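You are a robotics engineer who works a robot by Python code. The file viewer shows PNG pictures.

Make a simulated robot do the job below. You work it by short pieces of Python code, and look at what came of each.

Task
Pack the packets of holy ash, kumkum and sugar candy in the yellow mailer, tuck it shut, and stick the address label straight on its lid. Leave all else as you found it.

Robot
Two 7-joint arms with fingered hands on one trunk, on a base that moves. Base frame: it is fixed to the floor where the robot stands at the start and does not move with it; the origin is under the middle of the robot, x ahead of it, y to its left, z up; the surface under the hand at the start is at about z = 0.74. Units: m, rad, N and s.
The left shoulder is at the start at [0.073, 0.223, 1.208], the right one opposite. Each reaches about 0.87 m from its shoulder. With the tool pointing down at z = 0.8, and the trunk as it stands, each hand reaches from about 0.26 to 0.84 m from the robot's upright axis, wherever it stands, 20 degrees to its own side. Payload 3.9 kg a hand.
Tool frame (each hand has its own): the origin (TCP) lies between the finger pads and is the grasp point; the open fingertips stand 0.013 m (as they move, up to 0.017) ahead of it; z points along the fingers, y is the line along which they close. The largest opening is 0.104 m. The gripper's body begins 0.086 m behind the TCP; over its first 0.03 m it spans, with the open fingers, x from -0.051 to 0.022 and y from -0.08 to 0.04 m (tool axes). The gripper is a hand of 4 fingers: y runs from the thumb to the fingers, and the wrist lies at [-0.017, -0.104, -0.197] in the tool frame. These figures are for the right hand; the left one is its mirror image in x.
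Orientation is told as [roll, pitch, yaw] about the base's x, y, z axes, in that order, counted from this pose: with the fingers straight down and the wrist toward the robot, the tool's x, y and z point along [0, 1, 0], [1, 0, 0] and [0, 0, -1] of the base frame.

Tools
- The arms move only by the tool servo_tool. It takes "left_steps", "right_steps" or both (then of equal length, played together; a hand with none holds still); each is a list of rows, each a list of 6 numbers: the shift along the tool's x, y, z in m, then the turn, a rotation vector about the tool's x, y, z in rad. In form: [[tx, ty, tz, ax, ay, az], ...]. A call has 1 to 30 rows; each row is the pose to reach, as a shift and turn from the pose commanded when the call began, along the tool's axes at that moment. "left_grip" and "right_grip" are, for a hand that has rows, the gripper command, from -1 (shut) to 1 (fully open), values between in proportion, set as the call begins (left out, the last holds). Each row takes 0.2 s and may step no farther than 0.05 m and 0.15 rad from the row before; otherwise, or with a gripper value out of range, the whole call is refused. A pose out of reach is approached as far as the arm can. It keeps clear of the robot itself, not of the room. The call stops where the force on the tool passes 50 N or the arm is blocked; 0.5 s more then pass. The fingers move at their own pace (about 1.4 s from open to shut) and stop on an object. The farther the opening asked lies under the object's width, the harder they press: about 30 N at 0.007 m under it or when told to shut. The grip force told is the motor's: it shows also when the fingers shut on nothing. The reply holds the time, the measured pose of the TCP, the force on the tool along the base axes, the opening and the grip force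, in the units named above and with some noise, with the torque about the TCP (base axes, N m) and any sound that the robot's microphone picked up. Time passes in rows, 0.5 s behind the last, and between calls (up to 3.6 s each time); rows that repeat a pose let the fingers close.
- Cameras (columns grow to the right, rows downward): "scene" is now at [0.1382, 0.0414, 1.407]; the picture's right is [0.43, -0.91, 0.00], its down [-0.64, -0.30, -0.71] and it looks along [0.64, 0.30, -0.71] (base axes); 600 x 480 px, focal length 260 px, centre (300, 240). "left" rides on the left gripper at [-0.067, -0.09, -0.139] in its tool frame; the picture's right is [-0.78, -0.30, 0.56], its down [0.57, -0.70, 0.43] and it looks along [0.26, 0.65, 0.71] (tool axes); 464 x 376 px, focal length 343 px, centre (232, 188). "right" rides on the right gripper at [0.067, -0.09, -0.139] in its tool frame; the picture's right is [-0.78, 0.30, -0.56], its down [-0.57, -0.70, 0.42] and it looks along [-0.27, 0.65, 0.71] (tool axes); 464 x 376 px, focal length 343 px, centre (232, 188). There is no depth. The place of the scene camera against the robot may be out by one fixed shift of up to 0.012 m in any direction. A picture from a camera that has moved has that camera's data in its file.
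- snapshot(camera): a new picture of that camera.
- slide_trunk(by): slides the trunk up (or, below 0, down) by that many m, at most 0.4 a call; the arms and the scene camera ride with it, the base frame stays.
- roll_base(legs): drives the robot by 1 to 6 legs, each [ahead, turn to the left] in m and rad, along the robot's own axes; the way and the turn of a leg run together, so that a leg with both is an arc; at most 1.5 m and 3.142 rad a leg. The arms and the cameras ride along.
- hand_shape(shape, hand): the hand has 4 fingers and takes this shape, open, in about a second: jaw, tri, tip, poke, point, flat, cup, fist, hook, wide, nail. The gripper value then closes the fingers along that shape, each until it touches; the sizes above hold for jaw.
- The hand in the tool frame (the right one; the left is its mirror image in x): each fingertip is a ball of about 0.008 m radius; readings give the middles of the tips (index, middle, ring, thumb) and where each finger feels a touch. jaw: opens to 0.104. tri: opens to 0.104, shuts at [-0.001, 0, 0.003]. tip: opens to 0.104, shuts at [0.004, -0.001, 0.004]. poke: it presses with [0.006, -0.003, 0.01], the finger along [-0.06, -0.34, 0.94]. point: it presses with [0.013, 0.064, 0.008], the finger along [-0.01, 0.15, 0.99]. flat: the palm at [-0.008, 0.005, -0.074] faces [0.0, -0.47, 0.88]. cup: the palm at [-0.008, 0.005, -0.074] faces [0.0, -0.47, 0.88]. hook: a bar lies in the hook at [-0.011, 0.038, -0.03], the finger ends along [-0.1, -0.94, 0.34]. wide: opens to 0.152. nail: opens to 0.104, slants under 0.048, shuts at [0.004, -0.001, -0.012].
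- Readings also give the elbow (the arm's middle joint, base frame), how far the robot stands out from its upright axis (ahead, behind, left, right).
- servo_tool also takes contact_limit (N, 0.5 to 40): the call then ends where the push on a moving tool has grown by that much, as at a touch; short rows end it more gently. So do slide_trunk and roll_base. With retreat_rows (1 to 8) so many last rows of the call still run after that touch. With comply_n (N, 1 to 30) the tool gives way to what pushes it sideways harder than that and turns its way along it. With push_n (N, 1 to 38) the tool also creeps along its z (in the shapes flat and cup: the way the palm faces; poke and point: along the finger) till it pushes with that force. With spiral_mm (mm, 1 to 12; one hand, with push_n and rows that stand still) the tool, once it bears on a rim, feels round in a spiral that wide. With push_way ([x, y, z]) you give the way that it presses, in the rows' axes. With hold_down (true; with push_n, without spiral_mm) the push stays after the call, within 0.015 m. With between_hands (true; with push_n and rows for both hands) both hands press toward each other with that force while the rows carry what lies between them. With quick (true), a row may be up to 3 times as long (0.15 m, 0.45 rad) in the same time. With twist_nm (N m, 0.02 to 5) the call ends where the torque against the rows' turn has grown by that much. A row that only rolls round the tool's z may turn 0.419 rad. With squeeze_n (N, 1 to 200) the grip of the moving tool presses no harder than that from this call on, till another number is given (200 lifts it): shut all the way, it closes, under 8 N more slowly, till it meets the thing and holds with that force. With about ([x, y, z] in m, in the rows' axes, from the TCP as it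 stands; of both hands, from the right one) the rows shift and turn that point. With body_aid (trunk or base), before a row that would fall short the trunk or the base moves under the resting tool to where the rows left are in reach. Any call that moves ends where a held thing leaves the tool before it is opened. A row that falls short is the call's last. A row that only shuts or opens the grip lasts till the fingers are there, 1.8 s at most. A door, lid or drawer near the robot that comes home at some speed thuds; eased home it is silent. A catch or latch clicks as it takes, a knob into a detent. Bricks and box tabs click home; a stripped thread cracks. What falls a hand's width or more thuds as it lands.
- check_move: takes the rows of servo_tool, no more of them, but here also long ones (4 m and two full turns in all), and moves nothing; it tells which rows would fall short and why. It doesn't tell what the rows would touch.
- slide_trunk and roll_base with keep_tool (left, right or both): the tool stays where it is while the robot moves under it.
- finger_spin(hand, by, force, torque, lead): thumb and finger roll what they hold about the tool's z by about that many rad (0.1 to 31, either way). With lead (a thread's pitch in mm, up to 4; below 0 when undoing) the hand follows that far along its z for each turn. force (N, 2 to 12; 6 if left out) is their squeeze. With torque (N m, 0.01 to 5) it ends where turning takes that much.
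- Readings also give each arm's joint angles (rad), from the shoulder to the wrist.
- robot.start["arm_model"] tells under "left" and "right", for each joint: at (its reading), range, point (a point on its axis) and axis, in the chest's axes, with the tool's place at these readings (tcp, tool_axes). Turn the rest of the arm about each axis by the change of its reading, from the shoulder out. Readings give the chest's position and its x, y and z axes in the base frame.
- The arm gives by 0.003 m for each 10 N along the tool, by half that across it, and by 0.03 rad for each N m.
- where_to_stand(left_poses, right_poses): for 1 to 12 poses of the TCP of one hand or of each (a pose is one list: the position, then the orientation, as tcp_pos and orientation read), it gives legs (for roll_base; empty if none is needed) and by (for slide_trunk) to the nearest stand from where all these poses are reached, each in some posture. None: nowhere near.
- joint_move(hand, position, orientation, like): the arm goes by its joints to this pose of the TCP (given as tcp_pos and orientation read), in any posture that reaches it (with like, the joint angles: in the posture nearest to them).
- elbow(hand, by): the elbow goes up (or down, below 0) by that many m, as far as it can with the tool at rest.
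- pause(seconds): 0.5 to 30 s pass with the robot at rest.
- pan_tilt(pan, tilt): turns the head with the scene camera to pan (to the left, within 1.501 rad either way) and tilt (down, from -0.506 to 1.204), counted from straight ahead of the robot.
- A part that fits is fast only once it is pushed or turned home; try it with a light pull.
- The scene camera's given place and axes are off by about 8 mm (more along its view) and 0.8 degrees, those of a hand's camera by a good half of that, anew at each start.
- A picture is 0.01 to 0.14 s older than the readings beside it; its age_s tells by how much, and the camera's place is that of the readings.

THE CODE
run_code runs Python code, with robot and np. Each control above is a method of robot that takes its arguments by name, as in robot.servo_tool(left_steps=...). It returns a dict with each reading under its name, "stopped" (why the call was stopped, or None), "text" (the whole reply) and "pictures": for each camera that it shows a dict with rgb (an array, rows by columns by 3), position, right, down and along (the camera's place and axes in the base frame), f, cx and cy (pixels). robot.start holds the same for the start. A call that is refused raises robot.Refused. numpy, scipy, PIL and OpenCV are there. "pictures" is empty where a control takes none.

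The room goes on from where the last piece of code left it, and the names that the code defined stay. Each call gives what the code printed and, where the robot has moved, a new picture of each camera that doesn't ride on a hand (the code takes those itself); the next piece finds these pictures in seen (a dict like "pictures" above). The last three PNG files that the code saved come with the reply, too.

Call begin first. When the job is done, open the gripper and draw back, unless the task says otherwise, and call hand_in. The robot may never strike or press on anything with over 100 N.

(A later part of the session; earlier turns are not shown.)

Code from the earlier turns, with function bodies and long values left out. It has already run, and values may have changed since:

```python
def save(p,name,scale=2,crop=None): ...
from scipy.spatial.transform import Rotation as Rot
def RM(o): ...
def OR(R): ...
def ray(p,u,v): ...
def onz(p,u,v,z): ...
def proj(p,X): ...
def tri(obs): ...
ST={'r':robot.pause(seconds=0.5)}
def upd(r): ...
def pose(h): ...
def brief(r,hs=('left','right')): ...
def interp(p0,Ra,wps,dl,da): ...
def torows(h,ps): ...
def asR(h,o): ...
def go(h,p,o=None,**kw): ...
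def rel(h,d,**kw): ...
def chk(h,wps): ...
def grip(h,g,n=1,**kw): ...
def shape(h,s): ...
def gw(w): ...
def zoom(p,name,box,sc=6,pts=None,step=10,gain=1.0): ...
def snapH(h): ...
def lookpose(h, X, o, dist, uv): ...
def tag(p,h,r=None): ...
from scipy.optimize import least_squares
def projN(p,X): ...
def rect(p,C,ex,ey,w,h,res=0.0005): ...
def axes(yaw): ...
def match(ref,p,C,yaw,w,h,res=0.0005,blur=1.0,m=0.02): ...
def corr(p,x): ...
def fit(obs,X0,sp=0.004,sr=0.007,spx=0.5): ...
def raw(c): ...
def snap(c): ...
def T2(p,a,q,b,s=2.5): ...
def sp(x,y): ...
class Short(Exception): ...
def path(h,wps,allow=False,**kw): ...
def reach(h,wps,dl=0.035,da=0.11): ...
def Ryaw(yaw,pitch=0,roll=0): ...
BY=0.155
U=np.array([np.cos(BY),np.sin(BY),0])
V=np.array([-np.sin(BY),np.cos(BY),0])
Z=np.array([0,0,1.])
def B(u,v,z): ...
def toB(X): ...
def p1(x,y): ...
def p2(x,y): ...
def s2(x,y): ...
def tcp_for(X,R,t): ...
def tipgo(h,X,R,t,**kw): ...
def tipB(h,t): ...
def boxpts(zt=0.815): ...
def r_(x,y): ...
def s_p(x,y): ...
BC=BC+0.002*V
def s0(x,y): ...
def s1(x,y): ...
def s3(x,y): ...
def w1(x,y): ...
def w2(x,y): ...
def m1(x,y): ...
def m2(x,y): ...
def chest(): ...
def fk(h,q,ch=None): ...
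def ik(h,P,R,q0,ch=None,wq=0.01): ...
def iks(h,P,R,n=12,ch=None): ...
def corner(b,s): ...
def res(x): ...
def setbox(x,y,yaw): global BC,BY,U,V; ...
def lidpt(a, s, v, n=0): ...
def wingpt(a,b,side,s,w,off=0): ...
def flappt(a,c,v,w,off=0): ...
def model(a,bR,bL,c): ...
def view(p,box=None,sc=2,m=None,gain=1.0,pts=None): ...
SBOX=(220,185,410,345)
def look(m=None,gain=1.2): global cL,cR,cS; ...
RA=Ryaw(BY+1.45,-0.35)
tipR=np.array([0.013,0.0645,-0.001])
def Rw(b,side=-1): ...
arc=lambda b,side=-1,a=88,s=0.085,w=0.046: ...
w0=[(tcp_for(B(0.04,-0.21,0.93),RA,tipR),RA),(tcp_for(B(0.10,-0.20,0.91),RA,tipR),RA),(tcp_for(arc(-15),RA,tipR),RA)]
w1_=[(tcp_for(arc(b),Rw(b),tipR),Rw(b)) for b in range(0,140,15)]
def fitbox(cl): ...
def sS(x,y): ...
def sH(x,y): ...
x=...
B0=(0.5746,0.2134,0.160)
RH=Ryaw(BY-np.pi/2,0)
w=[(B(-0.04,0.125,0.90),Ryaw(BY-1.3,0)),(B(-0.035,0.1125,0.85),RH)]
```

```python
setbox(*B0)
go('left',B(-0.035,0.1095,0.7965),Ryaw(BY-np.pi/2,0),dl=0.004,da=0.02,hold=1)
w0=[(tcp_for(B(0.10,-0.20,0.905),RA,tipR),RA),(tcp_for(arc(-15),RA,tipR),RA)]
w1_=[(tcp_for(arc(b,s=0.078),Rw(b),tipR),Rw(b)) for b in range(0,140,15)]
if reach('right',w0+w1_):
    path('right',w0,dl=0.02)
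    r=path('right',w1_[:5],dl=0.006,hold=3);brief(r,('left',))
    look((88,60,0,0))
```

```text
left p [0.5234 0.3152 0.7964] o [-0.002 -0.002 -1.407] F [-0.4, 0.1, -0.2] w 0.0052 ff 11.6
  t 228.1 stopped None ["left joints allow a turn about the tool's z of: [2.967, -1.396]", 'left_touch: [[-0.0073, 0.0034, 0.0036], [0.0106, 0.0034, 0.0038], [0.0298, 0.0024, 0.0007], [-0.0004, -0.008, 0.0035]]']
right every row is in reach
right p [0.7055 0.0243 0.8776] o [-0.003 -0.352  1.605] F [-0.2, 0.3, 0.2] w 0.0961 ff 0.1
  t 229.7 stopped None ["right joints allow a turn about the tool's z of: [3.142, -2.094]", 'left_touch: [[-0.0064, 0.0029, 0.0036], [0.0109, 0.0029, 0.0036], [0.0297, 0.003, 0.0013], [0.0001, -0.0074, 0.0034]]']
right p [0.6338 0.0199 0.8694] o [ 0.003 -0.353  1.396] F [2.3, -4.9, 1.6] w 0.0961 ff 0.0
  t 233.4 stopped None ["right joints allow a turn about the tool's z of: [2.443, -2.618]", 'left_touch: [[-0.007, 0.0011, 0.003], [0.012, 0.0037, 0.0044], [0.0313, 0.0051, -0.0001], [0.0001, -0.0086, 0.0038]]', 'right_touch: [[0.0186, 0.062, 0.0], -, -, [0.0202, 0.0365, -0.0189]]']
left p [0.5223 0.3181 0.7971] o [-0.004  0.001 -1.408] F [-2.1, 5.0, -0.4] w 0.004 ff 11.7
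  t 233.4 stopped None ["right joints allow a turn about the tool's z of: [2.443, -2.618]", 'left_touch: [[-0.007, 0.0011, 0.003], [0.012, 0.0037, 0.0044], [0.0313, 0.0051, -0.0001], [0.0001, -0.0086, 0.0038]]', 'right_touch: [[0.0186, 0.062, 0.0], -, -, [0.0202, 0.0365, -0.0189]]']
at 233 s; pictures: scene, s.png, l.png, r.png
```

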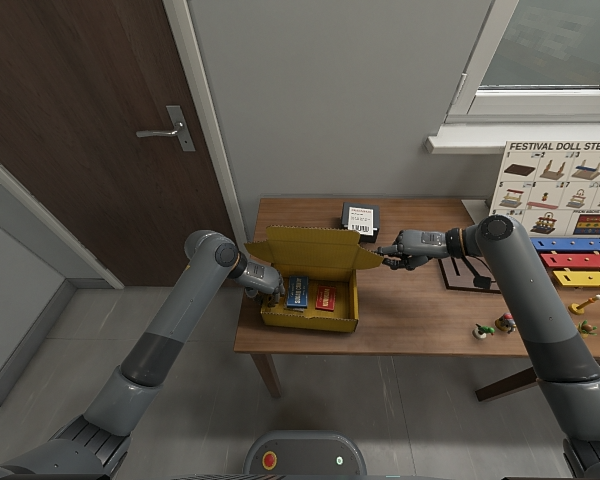

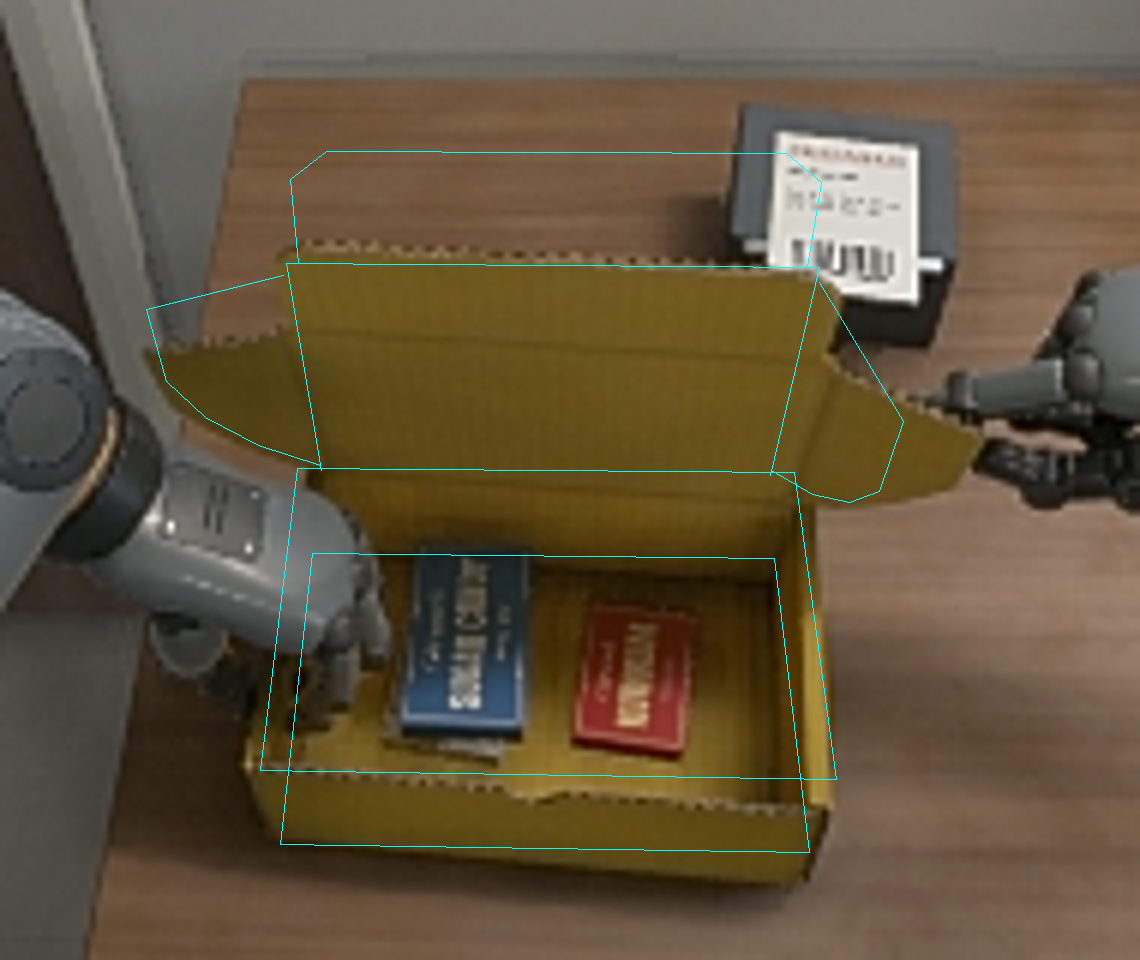

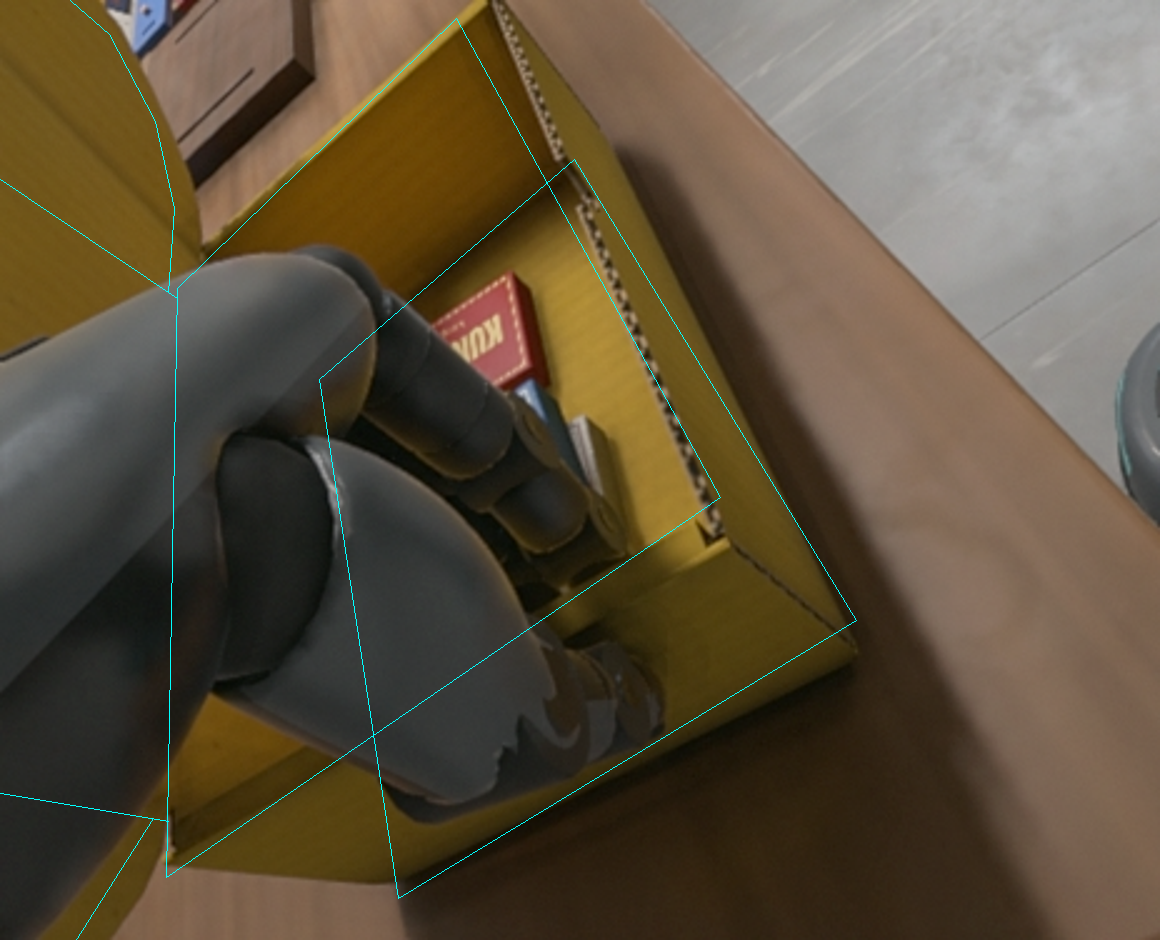

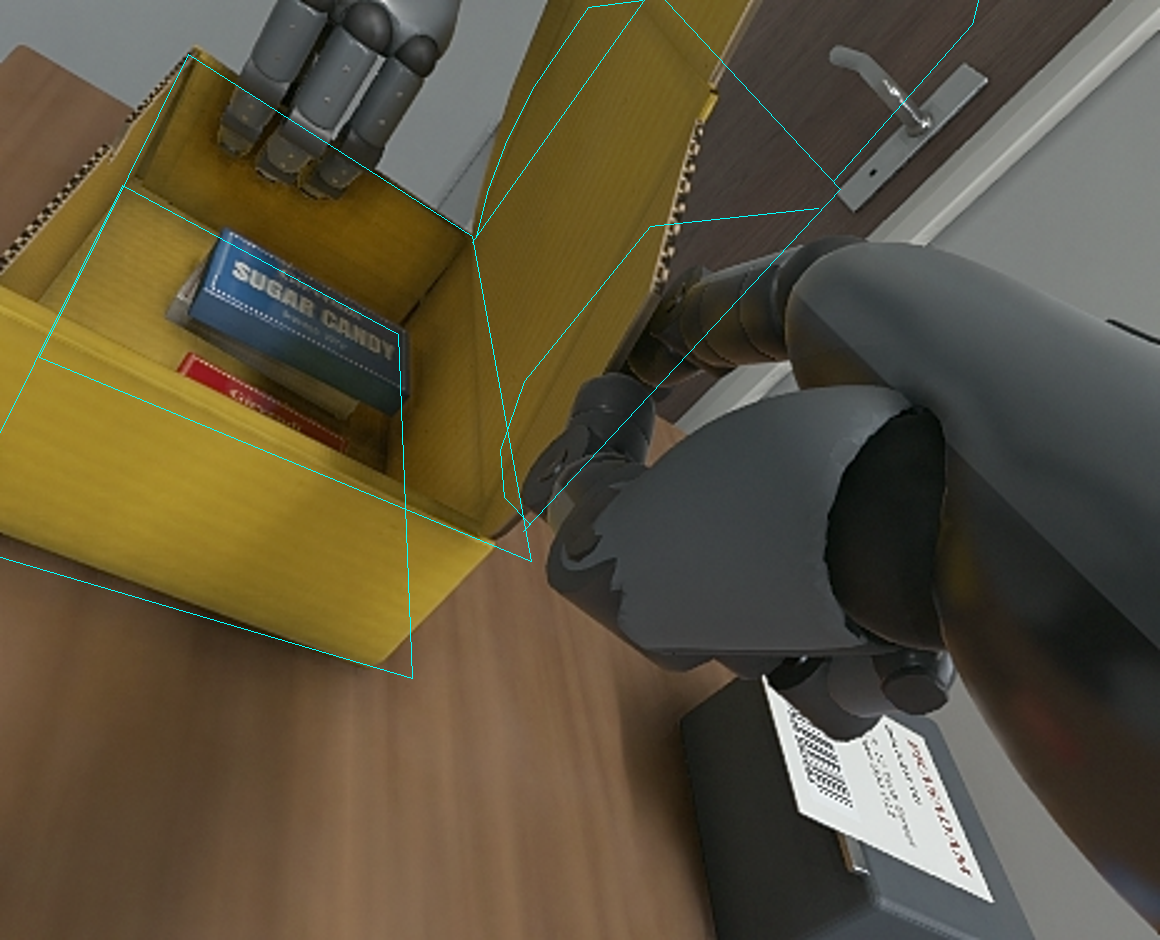

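```python
def triB(o):
    X,e=tri(o); return toB(X),np.abs(e).max()
print('lidR',triB([(cS,*sS(828,357)),(cR,*sH(715,94))]),'wingtip',triB([(cS,*sS(982,432)),(cR,*sH(659,291))]),'hingeR',triB([(cS,*sS(812,503)),(cR,*sH(493,543))]))
print(ST['r']['right_torque'],ST['r']['left_torque'])
rel('right',-0.015*V+0.005*U,dl=0.006,hold=2)
r=upd(robot.pause(seconds=1.5));brief(r)
rel('right',-0.01*V+0.04*U,dl=0.01)
rel('right',-0.04*V+0.03*Z,dl=0.02,hold=2)
look((88,0,0,0))
```

```text
lidR (array([ 0.0238, -0.1025,  0.9573]), np.float64(1.4)) wingtip (array([ 0.0117, -0.1642,  0.9277]), np.float64(1.8)) hingeR (array([ 0.0553, -0.121 ,  0.818 ]), np.float64(0.1))
[0.21, 0.03, -0.15] [0.02, 0.02, -0.13]
right p [0.6405 0.007  0.8682] o [ 0.    -0.349  1.403] F [1.1, -0.1, 0.2] w 0.0961 ff 0.2
  t 234.6 stopped None ["right joints allow a turn about the tool's z of: [2.618, -2.618]", 'left_touch: [[-0.007, 0.0013, 0.0024], [0.0117, 0.0042, 0.0036], [0.0309, 0.0062, 0.0002], [-0.0007, -0.0066, 0.0032]]', 'right_touch: [[0.0212, 0.0595, -0.015], -, -, -]']
left p [0.521  0.3153 0.7974] o [ 0.004  0.002 -1.415] F [-0.8, 0.7, 1.1] w 0.0049 ff 11.7
right p [0.6404 0.0069 0.8683] o [ 0.002 -0.349  1.403] F [0.9, -0.3, 0.7] w 0.0 ff 0.0
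  t 236.1 stopped None ['left_touch: [[-0.007, 0.0021, 0.0031], [0.0115, 0.0038, 0.0035], [0.0311, 0.0056, -0.0004], [-0.0008, -0.0072, 0.0025]]', 'right_touch: [[0.0212, 0.0583, -0.0149], -, -, -]']
right p [0.6826 0.0032 0.8676] o [ 0.002 -0.349  1.405] F [0.8, 0.5, -0.7] w 0.0959 ff 0.1
  t 237.6 stopped None ["right joints allow a turn about the tool's z of: [2.967, -2.443]", 'left_touch: [[-0.0069, 0.0024, 0.0042], [0.0109, 0.0037, 0.0038], [0.0301, 0.0037, 0.0011], [-0.0011, -0.0052, 0.0028]]']
right p [ 0.6886 -0.0356  0.8969] o [ 0.003 -0.351  1.403] F [0.5, 1.1, 0.7] w 0.0959 ff 0.0
  t 238.9 stopped None ["right joints allow a turn about the tool's z of: [2.967, -2.269]", 'left_touch: [[-0.0072, 0.0028, 0.0034], [0.0113, 0.0038, 0.0037], [0.0307, 0.0037, -0.0002], [-0.001, -0.0058, 0.0022]]']
at 239 s; pictures: scene, s.png, l.png, r.png
```

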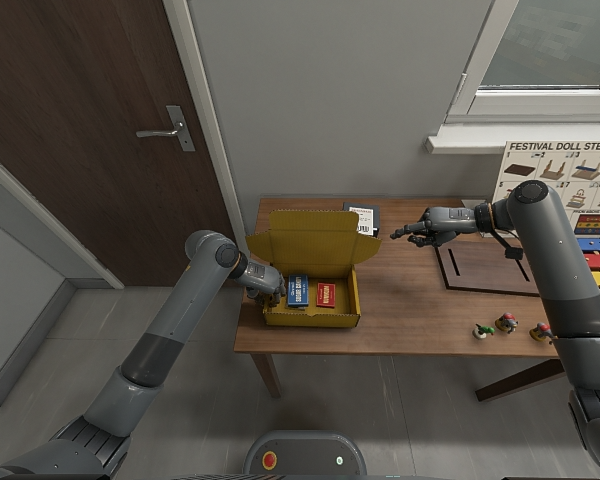

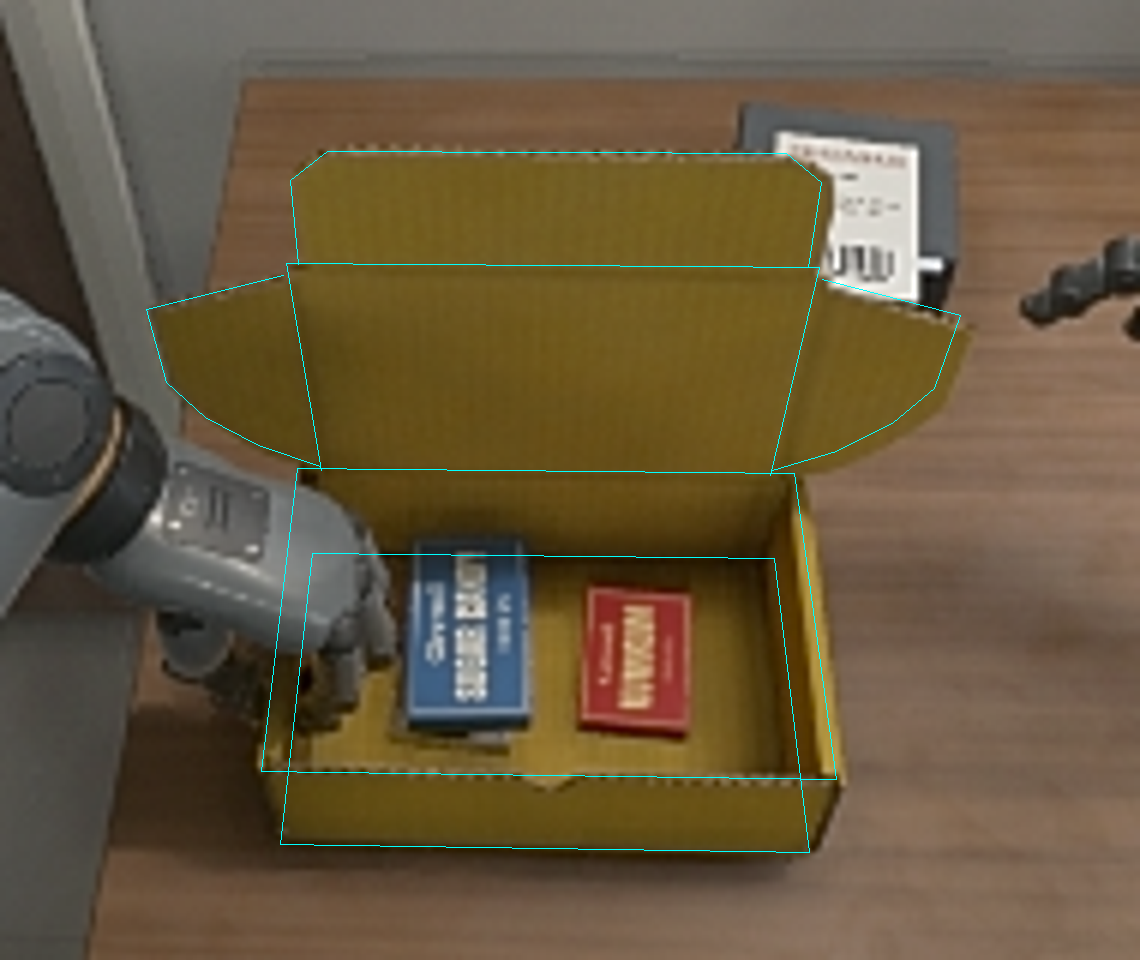

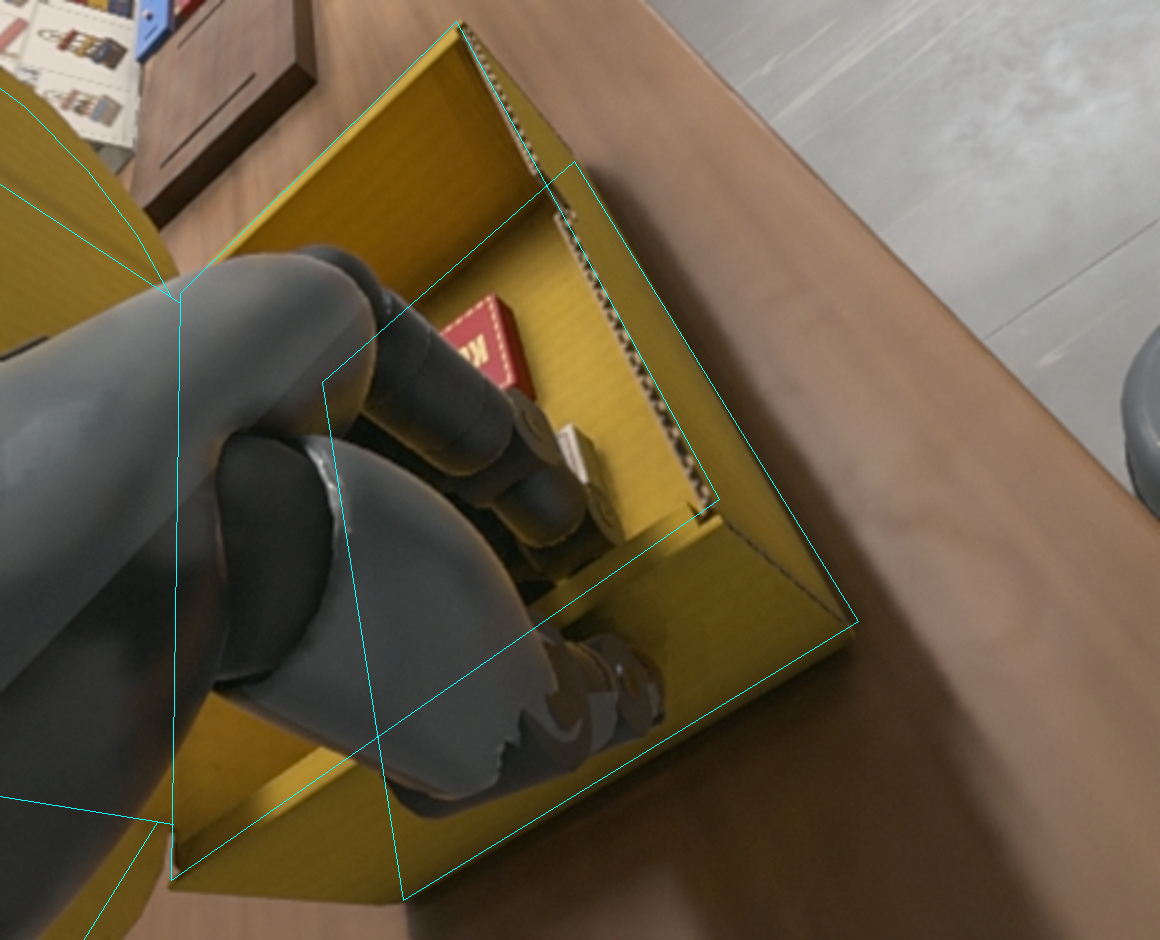

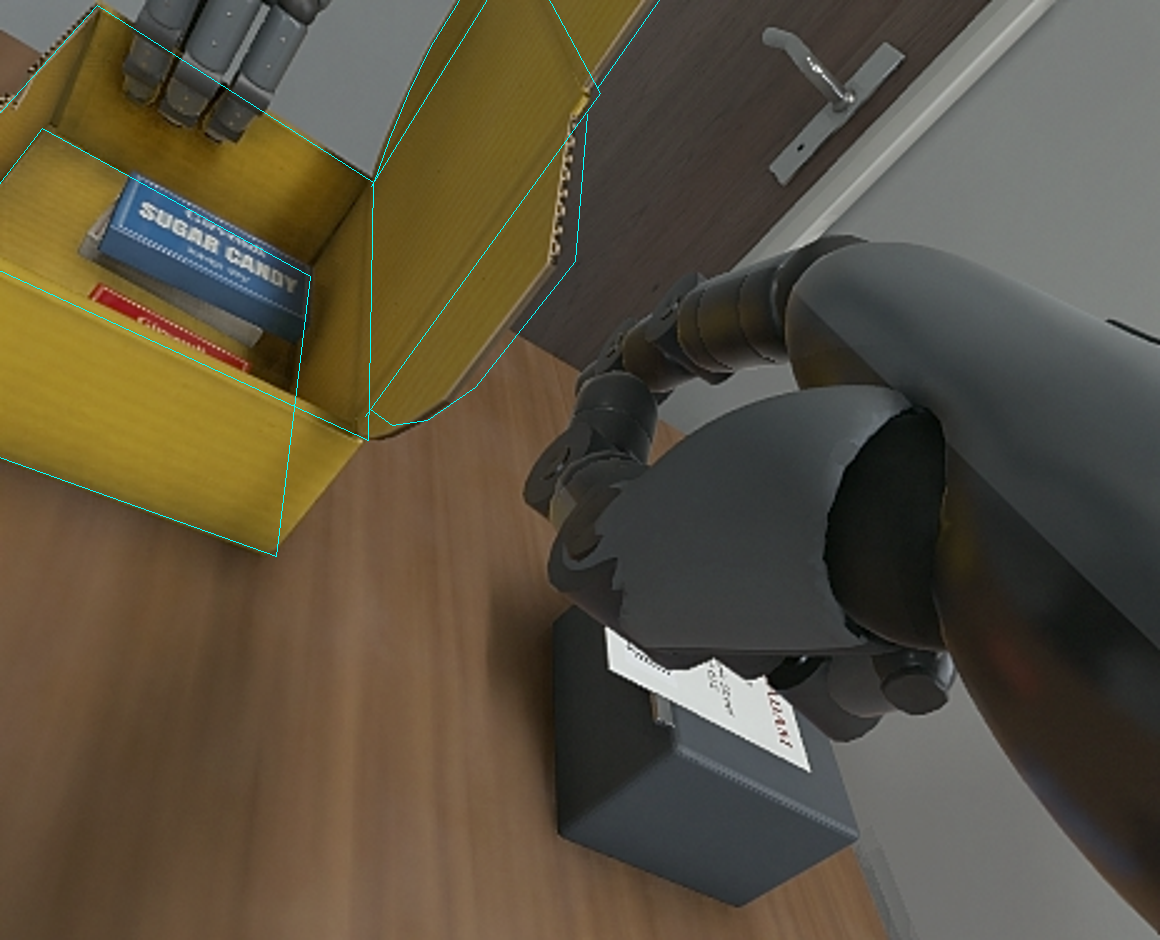

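```python
def Raxes(z,y):
    z=np.array(z,float);z/=np.linalg.norm(z);y=np.array(y,float);y=y-z*(y@z);y/=np.linalg.norm(y)
    return np.stack([np.cross(y,z),y,z],1)
def Rz(a): return Rot.from_rotvec([0,0,a]).as_matrix()
def Rwing(phi,side=-1,tilt=0.35):
    R=Raxes(-side*V*np.cos(tilt)-Z*np.sin(tilt),U)
    return Rz(side*np.radians(phi))@R
def pinchpt(h): return np.array([0.004 if h=='right' else -0.004,-0.001,0.004])
def wpose(b,side=-1,a=87.5,s=0.095,w=0.046,back=0):
    h='right' if side<0 else 'left'
    R=Rwing(min(b,60+(b-60)*0.55),side)
    return (tcp_for(wingpt(a,b,side,s,w),R,pinchpt(h))-back*R[:,2],R)
shape('right','tip')
w0=[wpose(3,back=0.07),wpose(3)]
w1_=[wpose(b) for b in range(15,140,15)]
reach('right',w0+w1_)
q=np.array(ST['r']['right_joint angles'])
for P,R in w0+w1_:
    q,e,mg=ik('right',P,R,q);print(np.round(q,2),round(e,3),round(mg,2),np.round(toB(fk('right',q)[2][3]),2))
```

```text
right tip [[0.0122, 0.0589, 0.003], [-0.0113, -0.0041, -0.0472], [-0.0303, -0.0073, -0.0546], [0.0008, -0.0564, 0.0024]] 0.0969
right every row is in reach
[-0.01  0.37  0.26  1.87  1.44 -1.15  0.34] 0.0 0.65 [-0.39 -0.32  0.94]
[-0.03  0.27  0.12  1.9   1.3  -1.04  0.36] 0.0 0.61 [-0.39 -0.29  0.93]
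[-0.17  0.13  0.08  2.06  1.04 -0.91  0.49] 0.0 0.45 [-0.44 -0.25  0.92]
[-0.33 -0.11 -0.03  2.18  0.63 -0.75  0.63] 0.0 0.3 [-0.48 -0.18  0.93]
[-0.48 -0.17 -0.26  2.17  0.01 -0.47  1.1 ] 0.0 0.23 [-0.52 -0.15  0.94]
[-0.55 -0.17 -0.38  2.   -1.08 -0.37  2.19] 0.001 0.23 [-0.53 -0.14  0.95]
[-0.52 -0.11 -0.47  1.95 -1.39 -0.58  2.57] 0.0 0.29 [-0.53 -0.16  0.94]
[-0.46 -0.11 -0.55  1.88 -1.51 -0.82  2.71] 0.0 0.29 [-0.52 -0.16  0.94]
[-0.35 -0.12 -0.62  1.78 -1.53 -1.08  2.79] 0.0 0.22 [-0.49 -0.16  0.93]
[-0.2  -0.13 -0.68  1.65 -1.5  -1.35  2.85] 0.001 0.15 [-0.45 -0.15  0.92]
[-0.03 -0.15 -0.71  1.5  -1.43 -1.59  2.92] 0.001 0.08 [-0.4  -0.15  0.92]
at 240 s; pictures: scene
```

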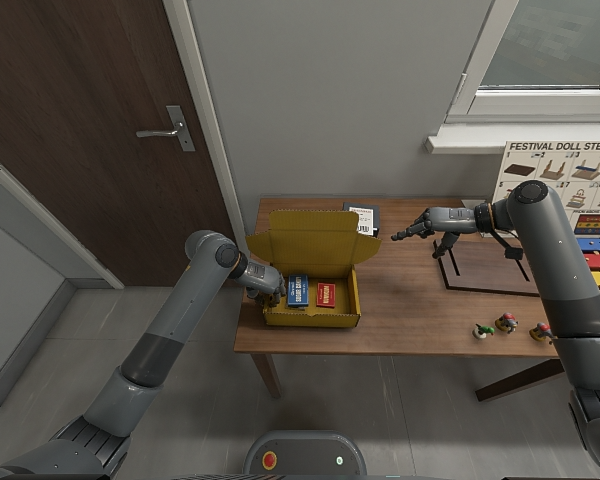

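```python
path('right',w0[:1],grip=gw(0.035),hold=1)
path('right',w0[1:],dl=0.012,hold=1)
a=snap('right')
r=grip('right',-1,4,squeeze_n=10);print(r['right_fingertips'])
look((87.5,3,0,0))
```

```text
right p [0.6718 0.007  0.9327] o [ 1.22  -0.001  0.104] F [0.0, 0.2, 0.5] w 0.0339 ff 0.1
  t 245.3 stopped None ["right joints allow a turn about the tool's z of: [2.967, -1.745]", 'left_touch: [[-0.0064, 0.0021, 0.0037], [0.0108, 0.0034, 0.0039], [0.0307, 0.0042, -0.0002], [0.0003, -0.0062, 0.0039]]']
right p [0.6645 0.0695 0.9064] o [1.221 0.    0.115] F [-0.2, 0.7, -0.4] w 0.0339 ff 0.1
  t 246.9 stopped None ["right joints allow a turn about the tool's z of: [3.316, -1.92]", 'left_touch: [[-0.007, 0.0034, 0.0036], [0.0108, 0.0042, 0.0045], [0.0316, 0.0048, 0.0], [0.0002, -0.006, 0.0028]]']
right p [0.6645 0.0693 0.9066] o [1.221 0.    0.113] F [0.0, 0.6, 0.4] w 0.0 ff 10.0
  t 249.6 stopped None ["right joints allow a turn about the tool's z of: [3.316, -1.92]", 'left_touch: [[-0.0068, 0.0027, 0.0039], [0.0116, 0.0033, 0.0029], [0.0305, 0.0043, 0.0], [0.0002, -0.0062, 0.0028]]', 'right_touch: [[0.0068, -0.0022, 0.0044], -, -, [-0.0007, -0.0044, 0.0016]]']
[[0.0069, 0.0033, 0.0039], [-0.0111, -0.0029, -0.0548], [-0.0307, -0.0058, -0.0627], [-0.0003, -0.0103, 0.0022]]
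at 250 s; pictures: scene, s.png, l.png, r.png
```

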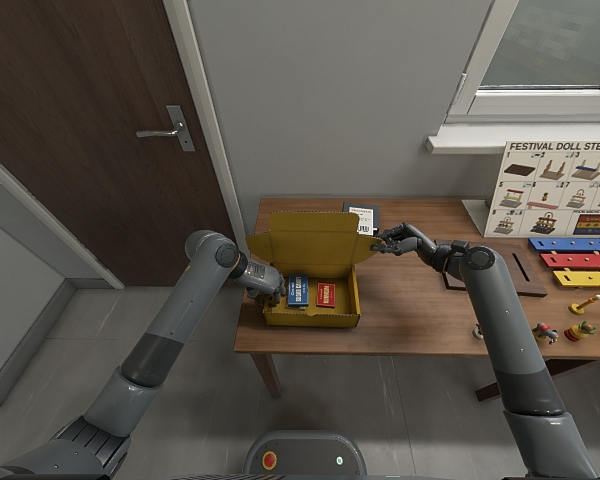

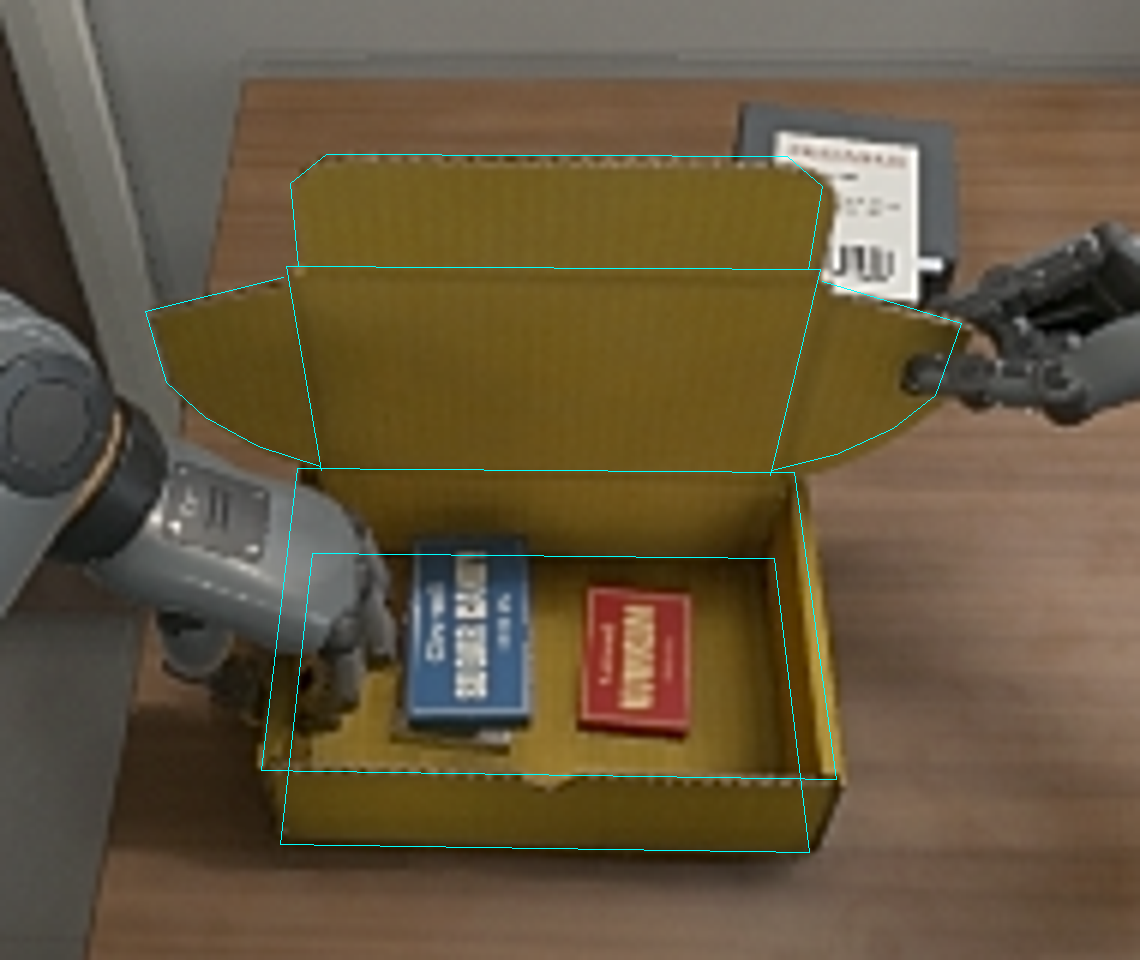

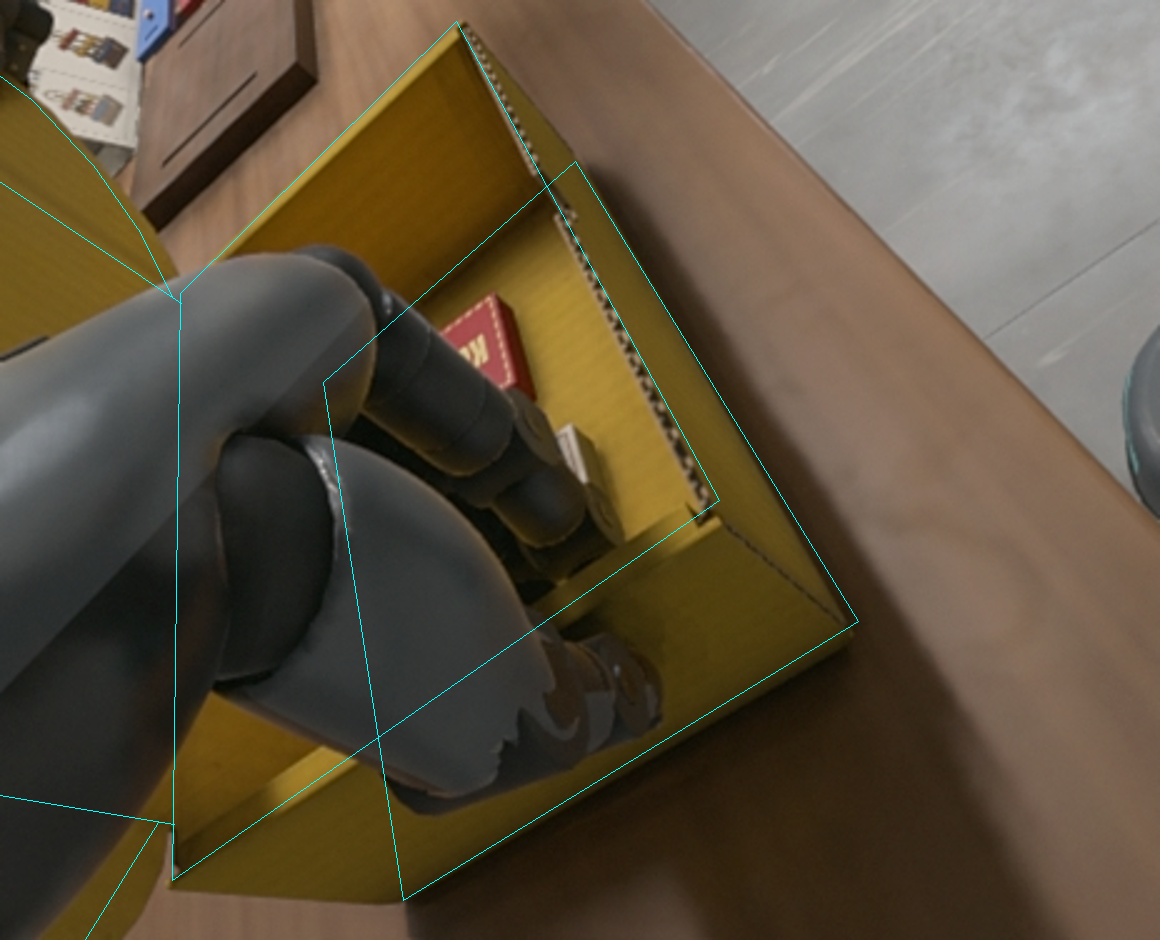

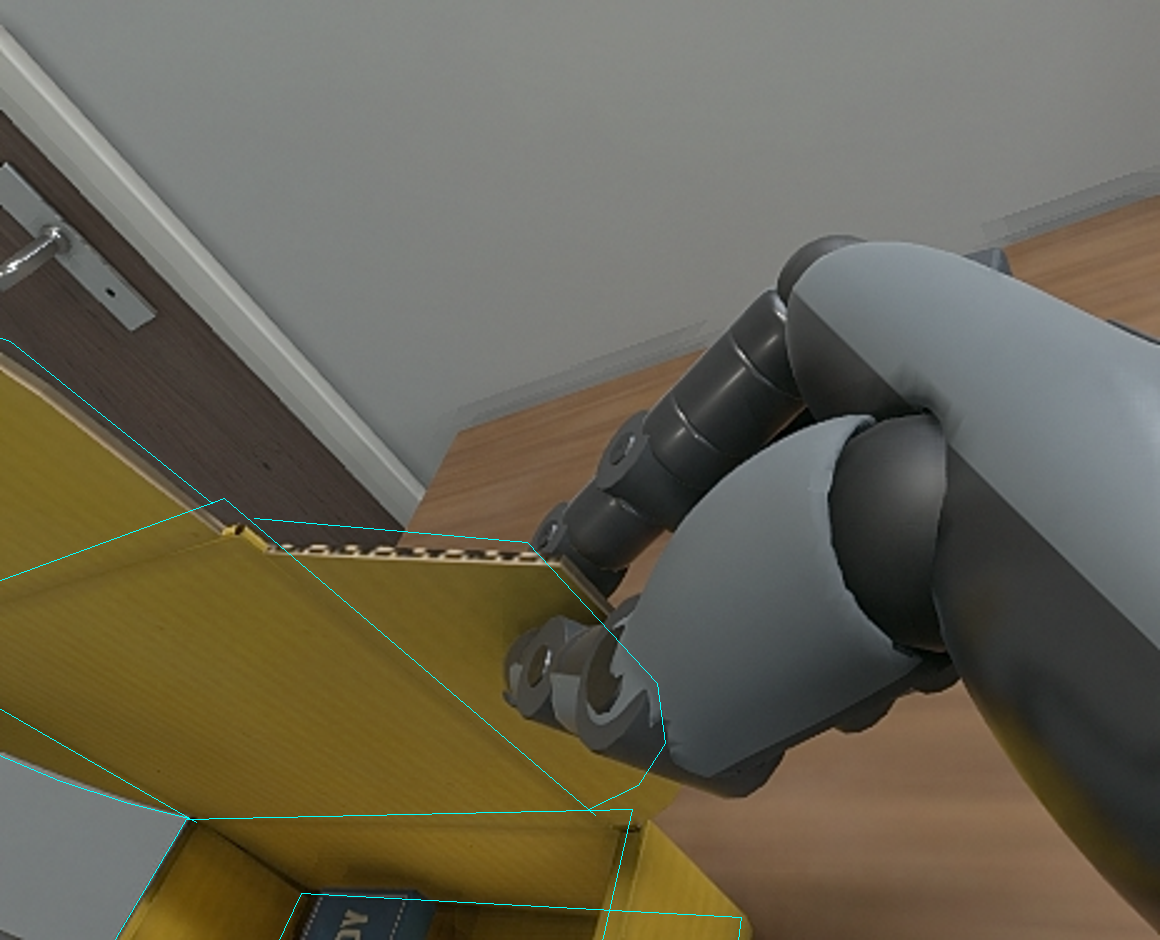

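```python
setbox(*(BC-0.002*V-0.001*U)[:2],0.155)
def pinchpt(h): return np.array([0.003 if h=='right' else -0.003,-0.0033,0.003])
print(tipB('right',pinchpt('right')),toB(wingpt(87,3,-1,0.095,0.044)))
r=path('right',[wpose(b,a=87,w=0.044) for b in (15,30,45,60)],dl=0.008,da=0.07,hold=3);brief(r,('left',))
look((87,60,0,0))
```

```text
[ 0.0644 -0.1503  0.9084] [ 0.0657 -0.1484  0.9092]
right p [0.6235 0.0843 0.9045] o [ 1.215 -0.002 -0.891] F [1.8, -2.5, 1.0] w 0.0 ff 10.0
  t 255.1 stopped None ["right joints allow a turn about the tool's z of: [0.349, -4.363]", 'left_touch: [[-0.0068, 0.0034, 0.0049], [0.011, 0.0031, 0.0042], [0.0302, 0.0022, 0.0], [-0.0001, -0.007, 0.0027]]', 'right_touch: [[0.0061, -0.0011, 0.0035], -, -, [0.0022, -0.0028, 0.0026]]']
left p [0.5229 0.3172 0.7967] o [ 0.002  0.001 -1.409] F [-1.6, 4.1, 0.1] w 0.0044 ff 12.3
  t 255.1 stopped None ["right joints allow a turn about the tool's z of: [0.349, -4.363]", 'left_touch: [[-0.0068, 0.0034, 0.0049], [0.011, 0.0031, 0.0042], [0.0302, 0.0022, 0.0], [-0.0001, -0.007, 0.0027]]', 'right_touch: [[0.0061, -0.0011, 0.0035], -, -, [0.0022, -0.0028, 0.0026]]']
at 255 s; pictures: scene, s.png, l.png, r.png
```

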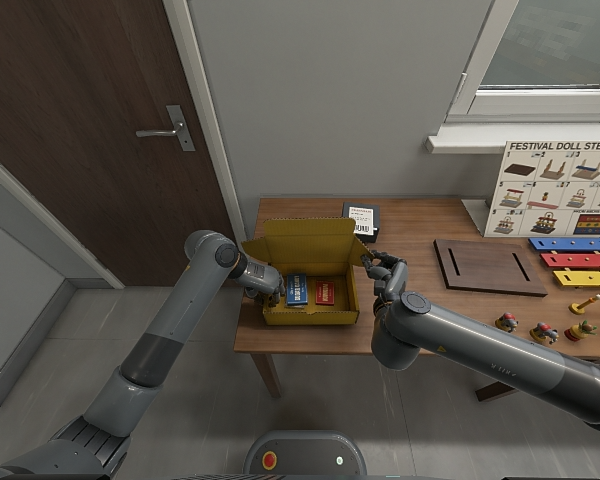

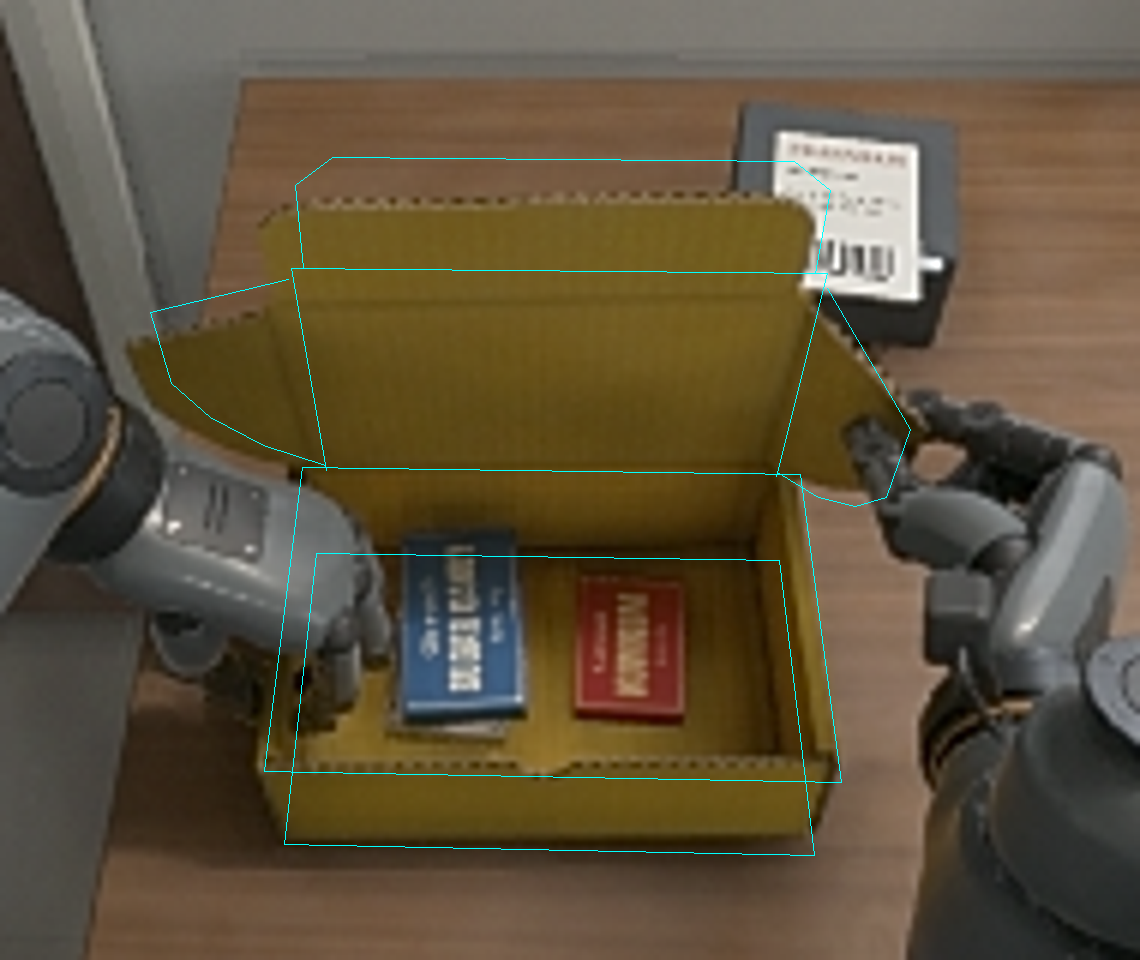

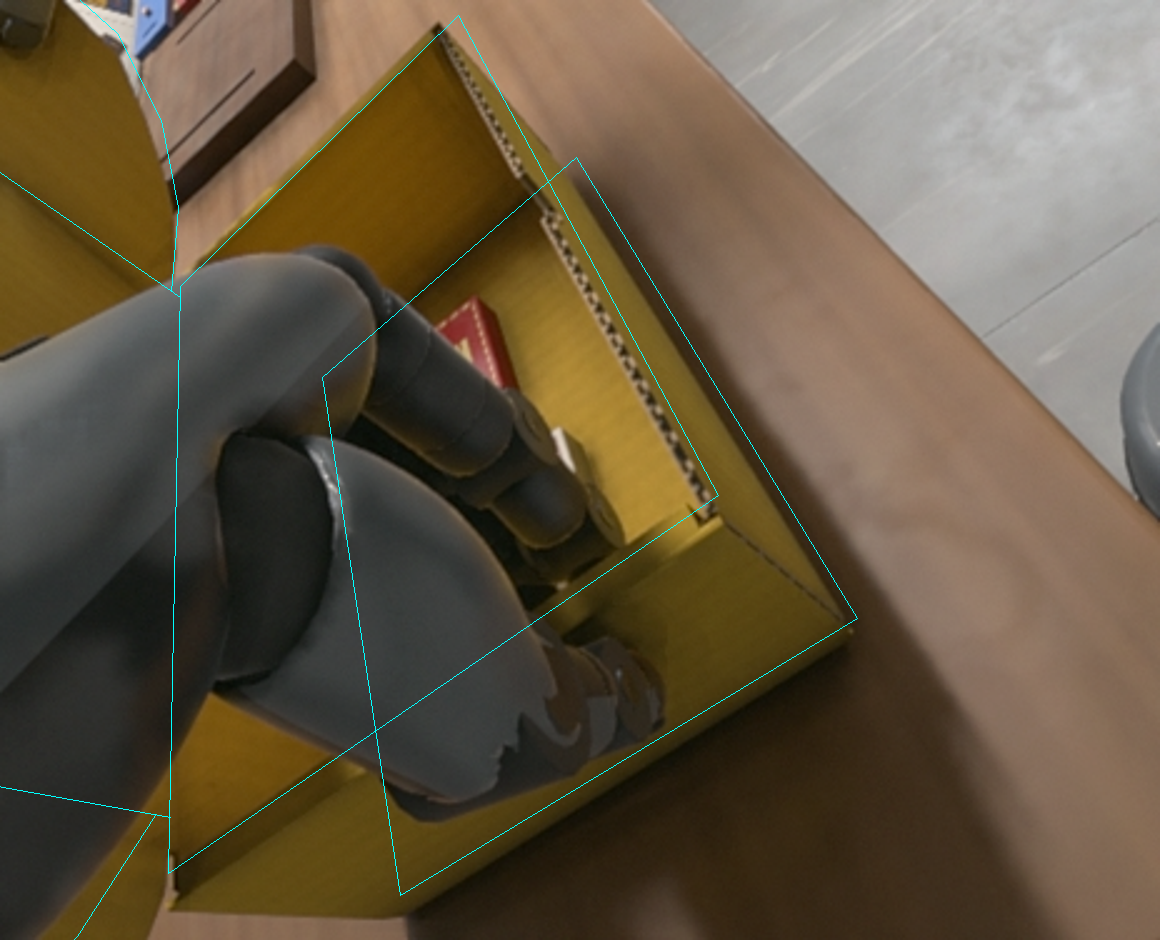

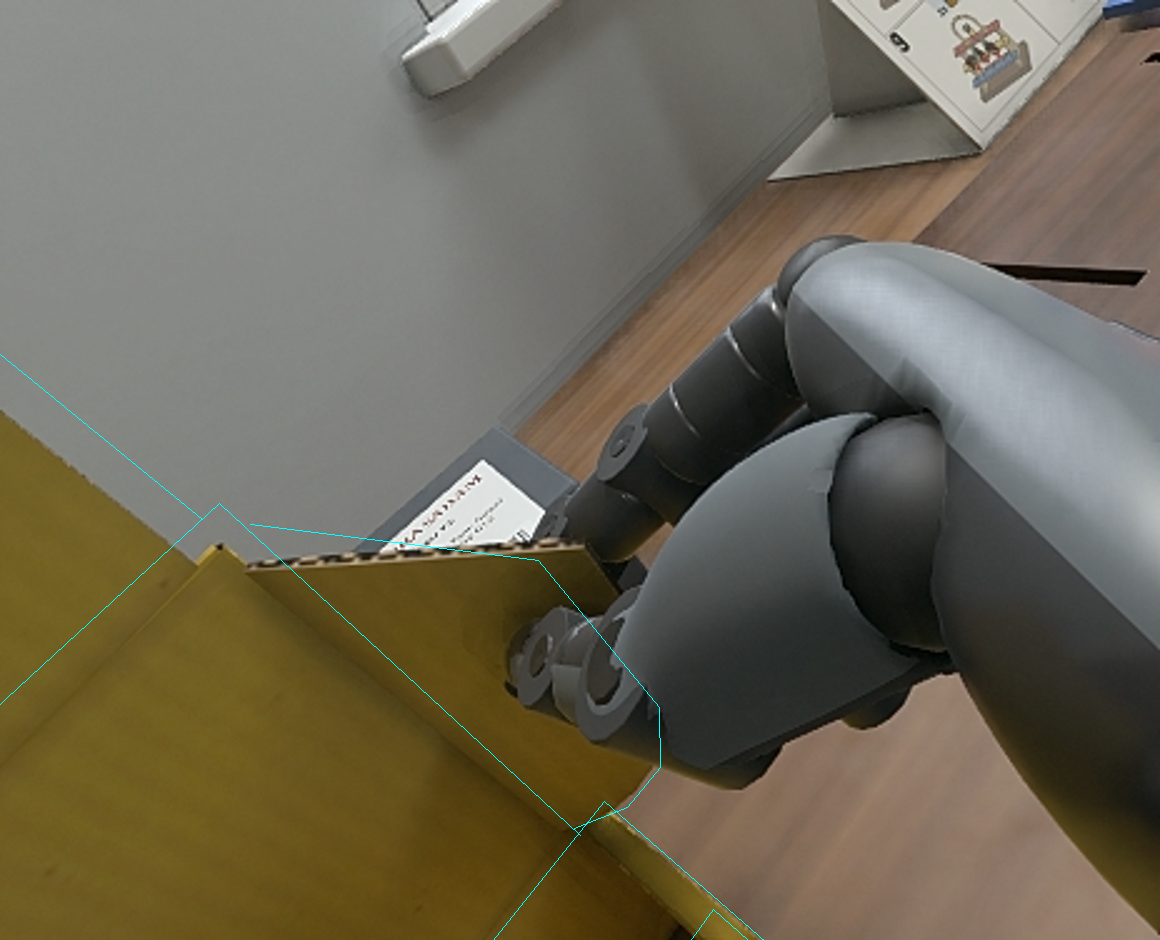

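```python
for bs in [(75,90),(105,120)]:
    r=path('right',[wpose(b,a=87,w=0.043) for b in bs],dl=0.008,da=0.07,hold=3);brief(r,('left',))
look((87,120,0,0))
```

```text
right p [0.6128 0.1077 0.9068] o [ 1.223  0.005 -1.185] F [0.5, -2.7, 0.7] w 0.0 ff 10.2
  t 257.2 stopped None ["right joints allow a turn about the tool's z of: [1.047, -4.014]", 'left_touch: [[-0.008, 0.0028, 0.0048], [0.0112, 0.0018, 0.0033], [0.03, 0.0008, 0.001], [-0.0003, -0.0066, 0.0021]]', 'right_touch: [[0.007, -0.001, 0.0038], -, -, [0.001, -0.0027, 0.0012]]']
left p [0.5228 0.3171 0.7967] o [ 0.002  0.001 -1.409] F [-1.6, 2.1, -0.5] w 0.0047 ff 12.0
  t 257.2 stopped None ["right joints allow a turn about the tool's z of: [1.047, -4.014]", 'left_touch: [[-0.008, 0.0028, 0.0048], [0.0112, 0.0018, 0.0033], [0.03, 0.0008, 0.001], [-0.0003, -0.0066, 0.0021]]', 'right_touch: [[0.007, -0.001, 0.0038], -, -, [0.001, -0.0027, 0.0012]]']
right p [0.6144 0.1289 0.9056] o [ 1.222 -0.003 -1.469] F [1.2, -3.2, 1.1] w 0.0 ff 9.6
  t 258.9 stopped None ["right joints allow a turn about the tool's z of: [1.571, -3.316]", 'left_touch: [[-0.0079, 0.003, 0.0043], [0.011, 0.002, 0.0027], [0.0296, 0.0016, 0.0003], [0.0, -0.0068, 0.0029]]', 'right_touch: [[0.0075, -0.0012, 0.005], -, -, [0.0007, -0.0036, 0.0018]]']
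left p [0.5228 0.3172 0.7967] o [ 0.003  0.001 -1.406] F [-1.2, 2.9, 0.5] w 0.0047 ff 12.0
  t 258.9 stopped None ["right joints allow a turn about the tool's z of: [1.571, -3.316]", 'left_touch: [[-0.0079, 0.003, 0.0043], [0.011, 0.002, 0.0027], [0.0296, 0.0016, 0.0003], [0.0, -0.0068, 0.0029]]', 'right_touch: [[0.0075, -0.0012, 0.005], -, -, [0.0007, -0.0036, 0.0018]]']
at 259 s; pictures: scene, s.png, l.png, r.png
```

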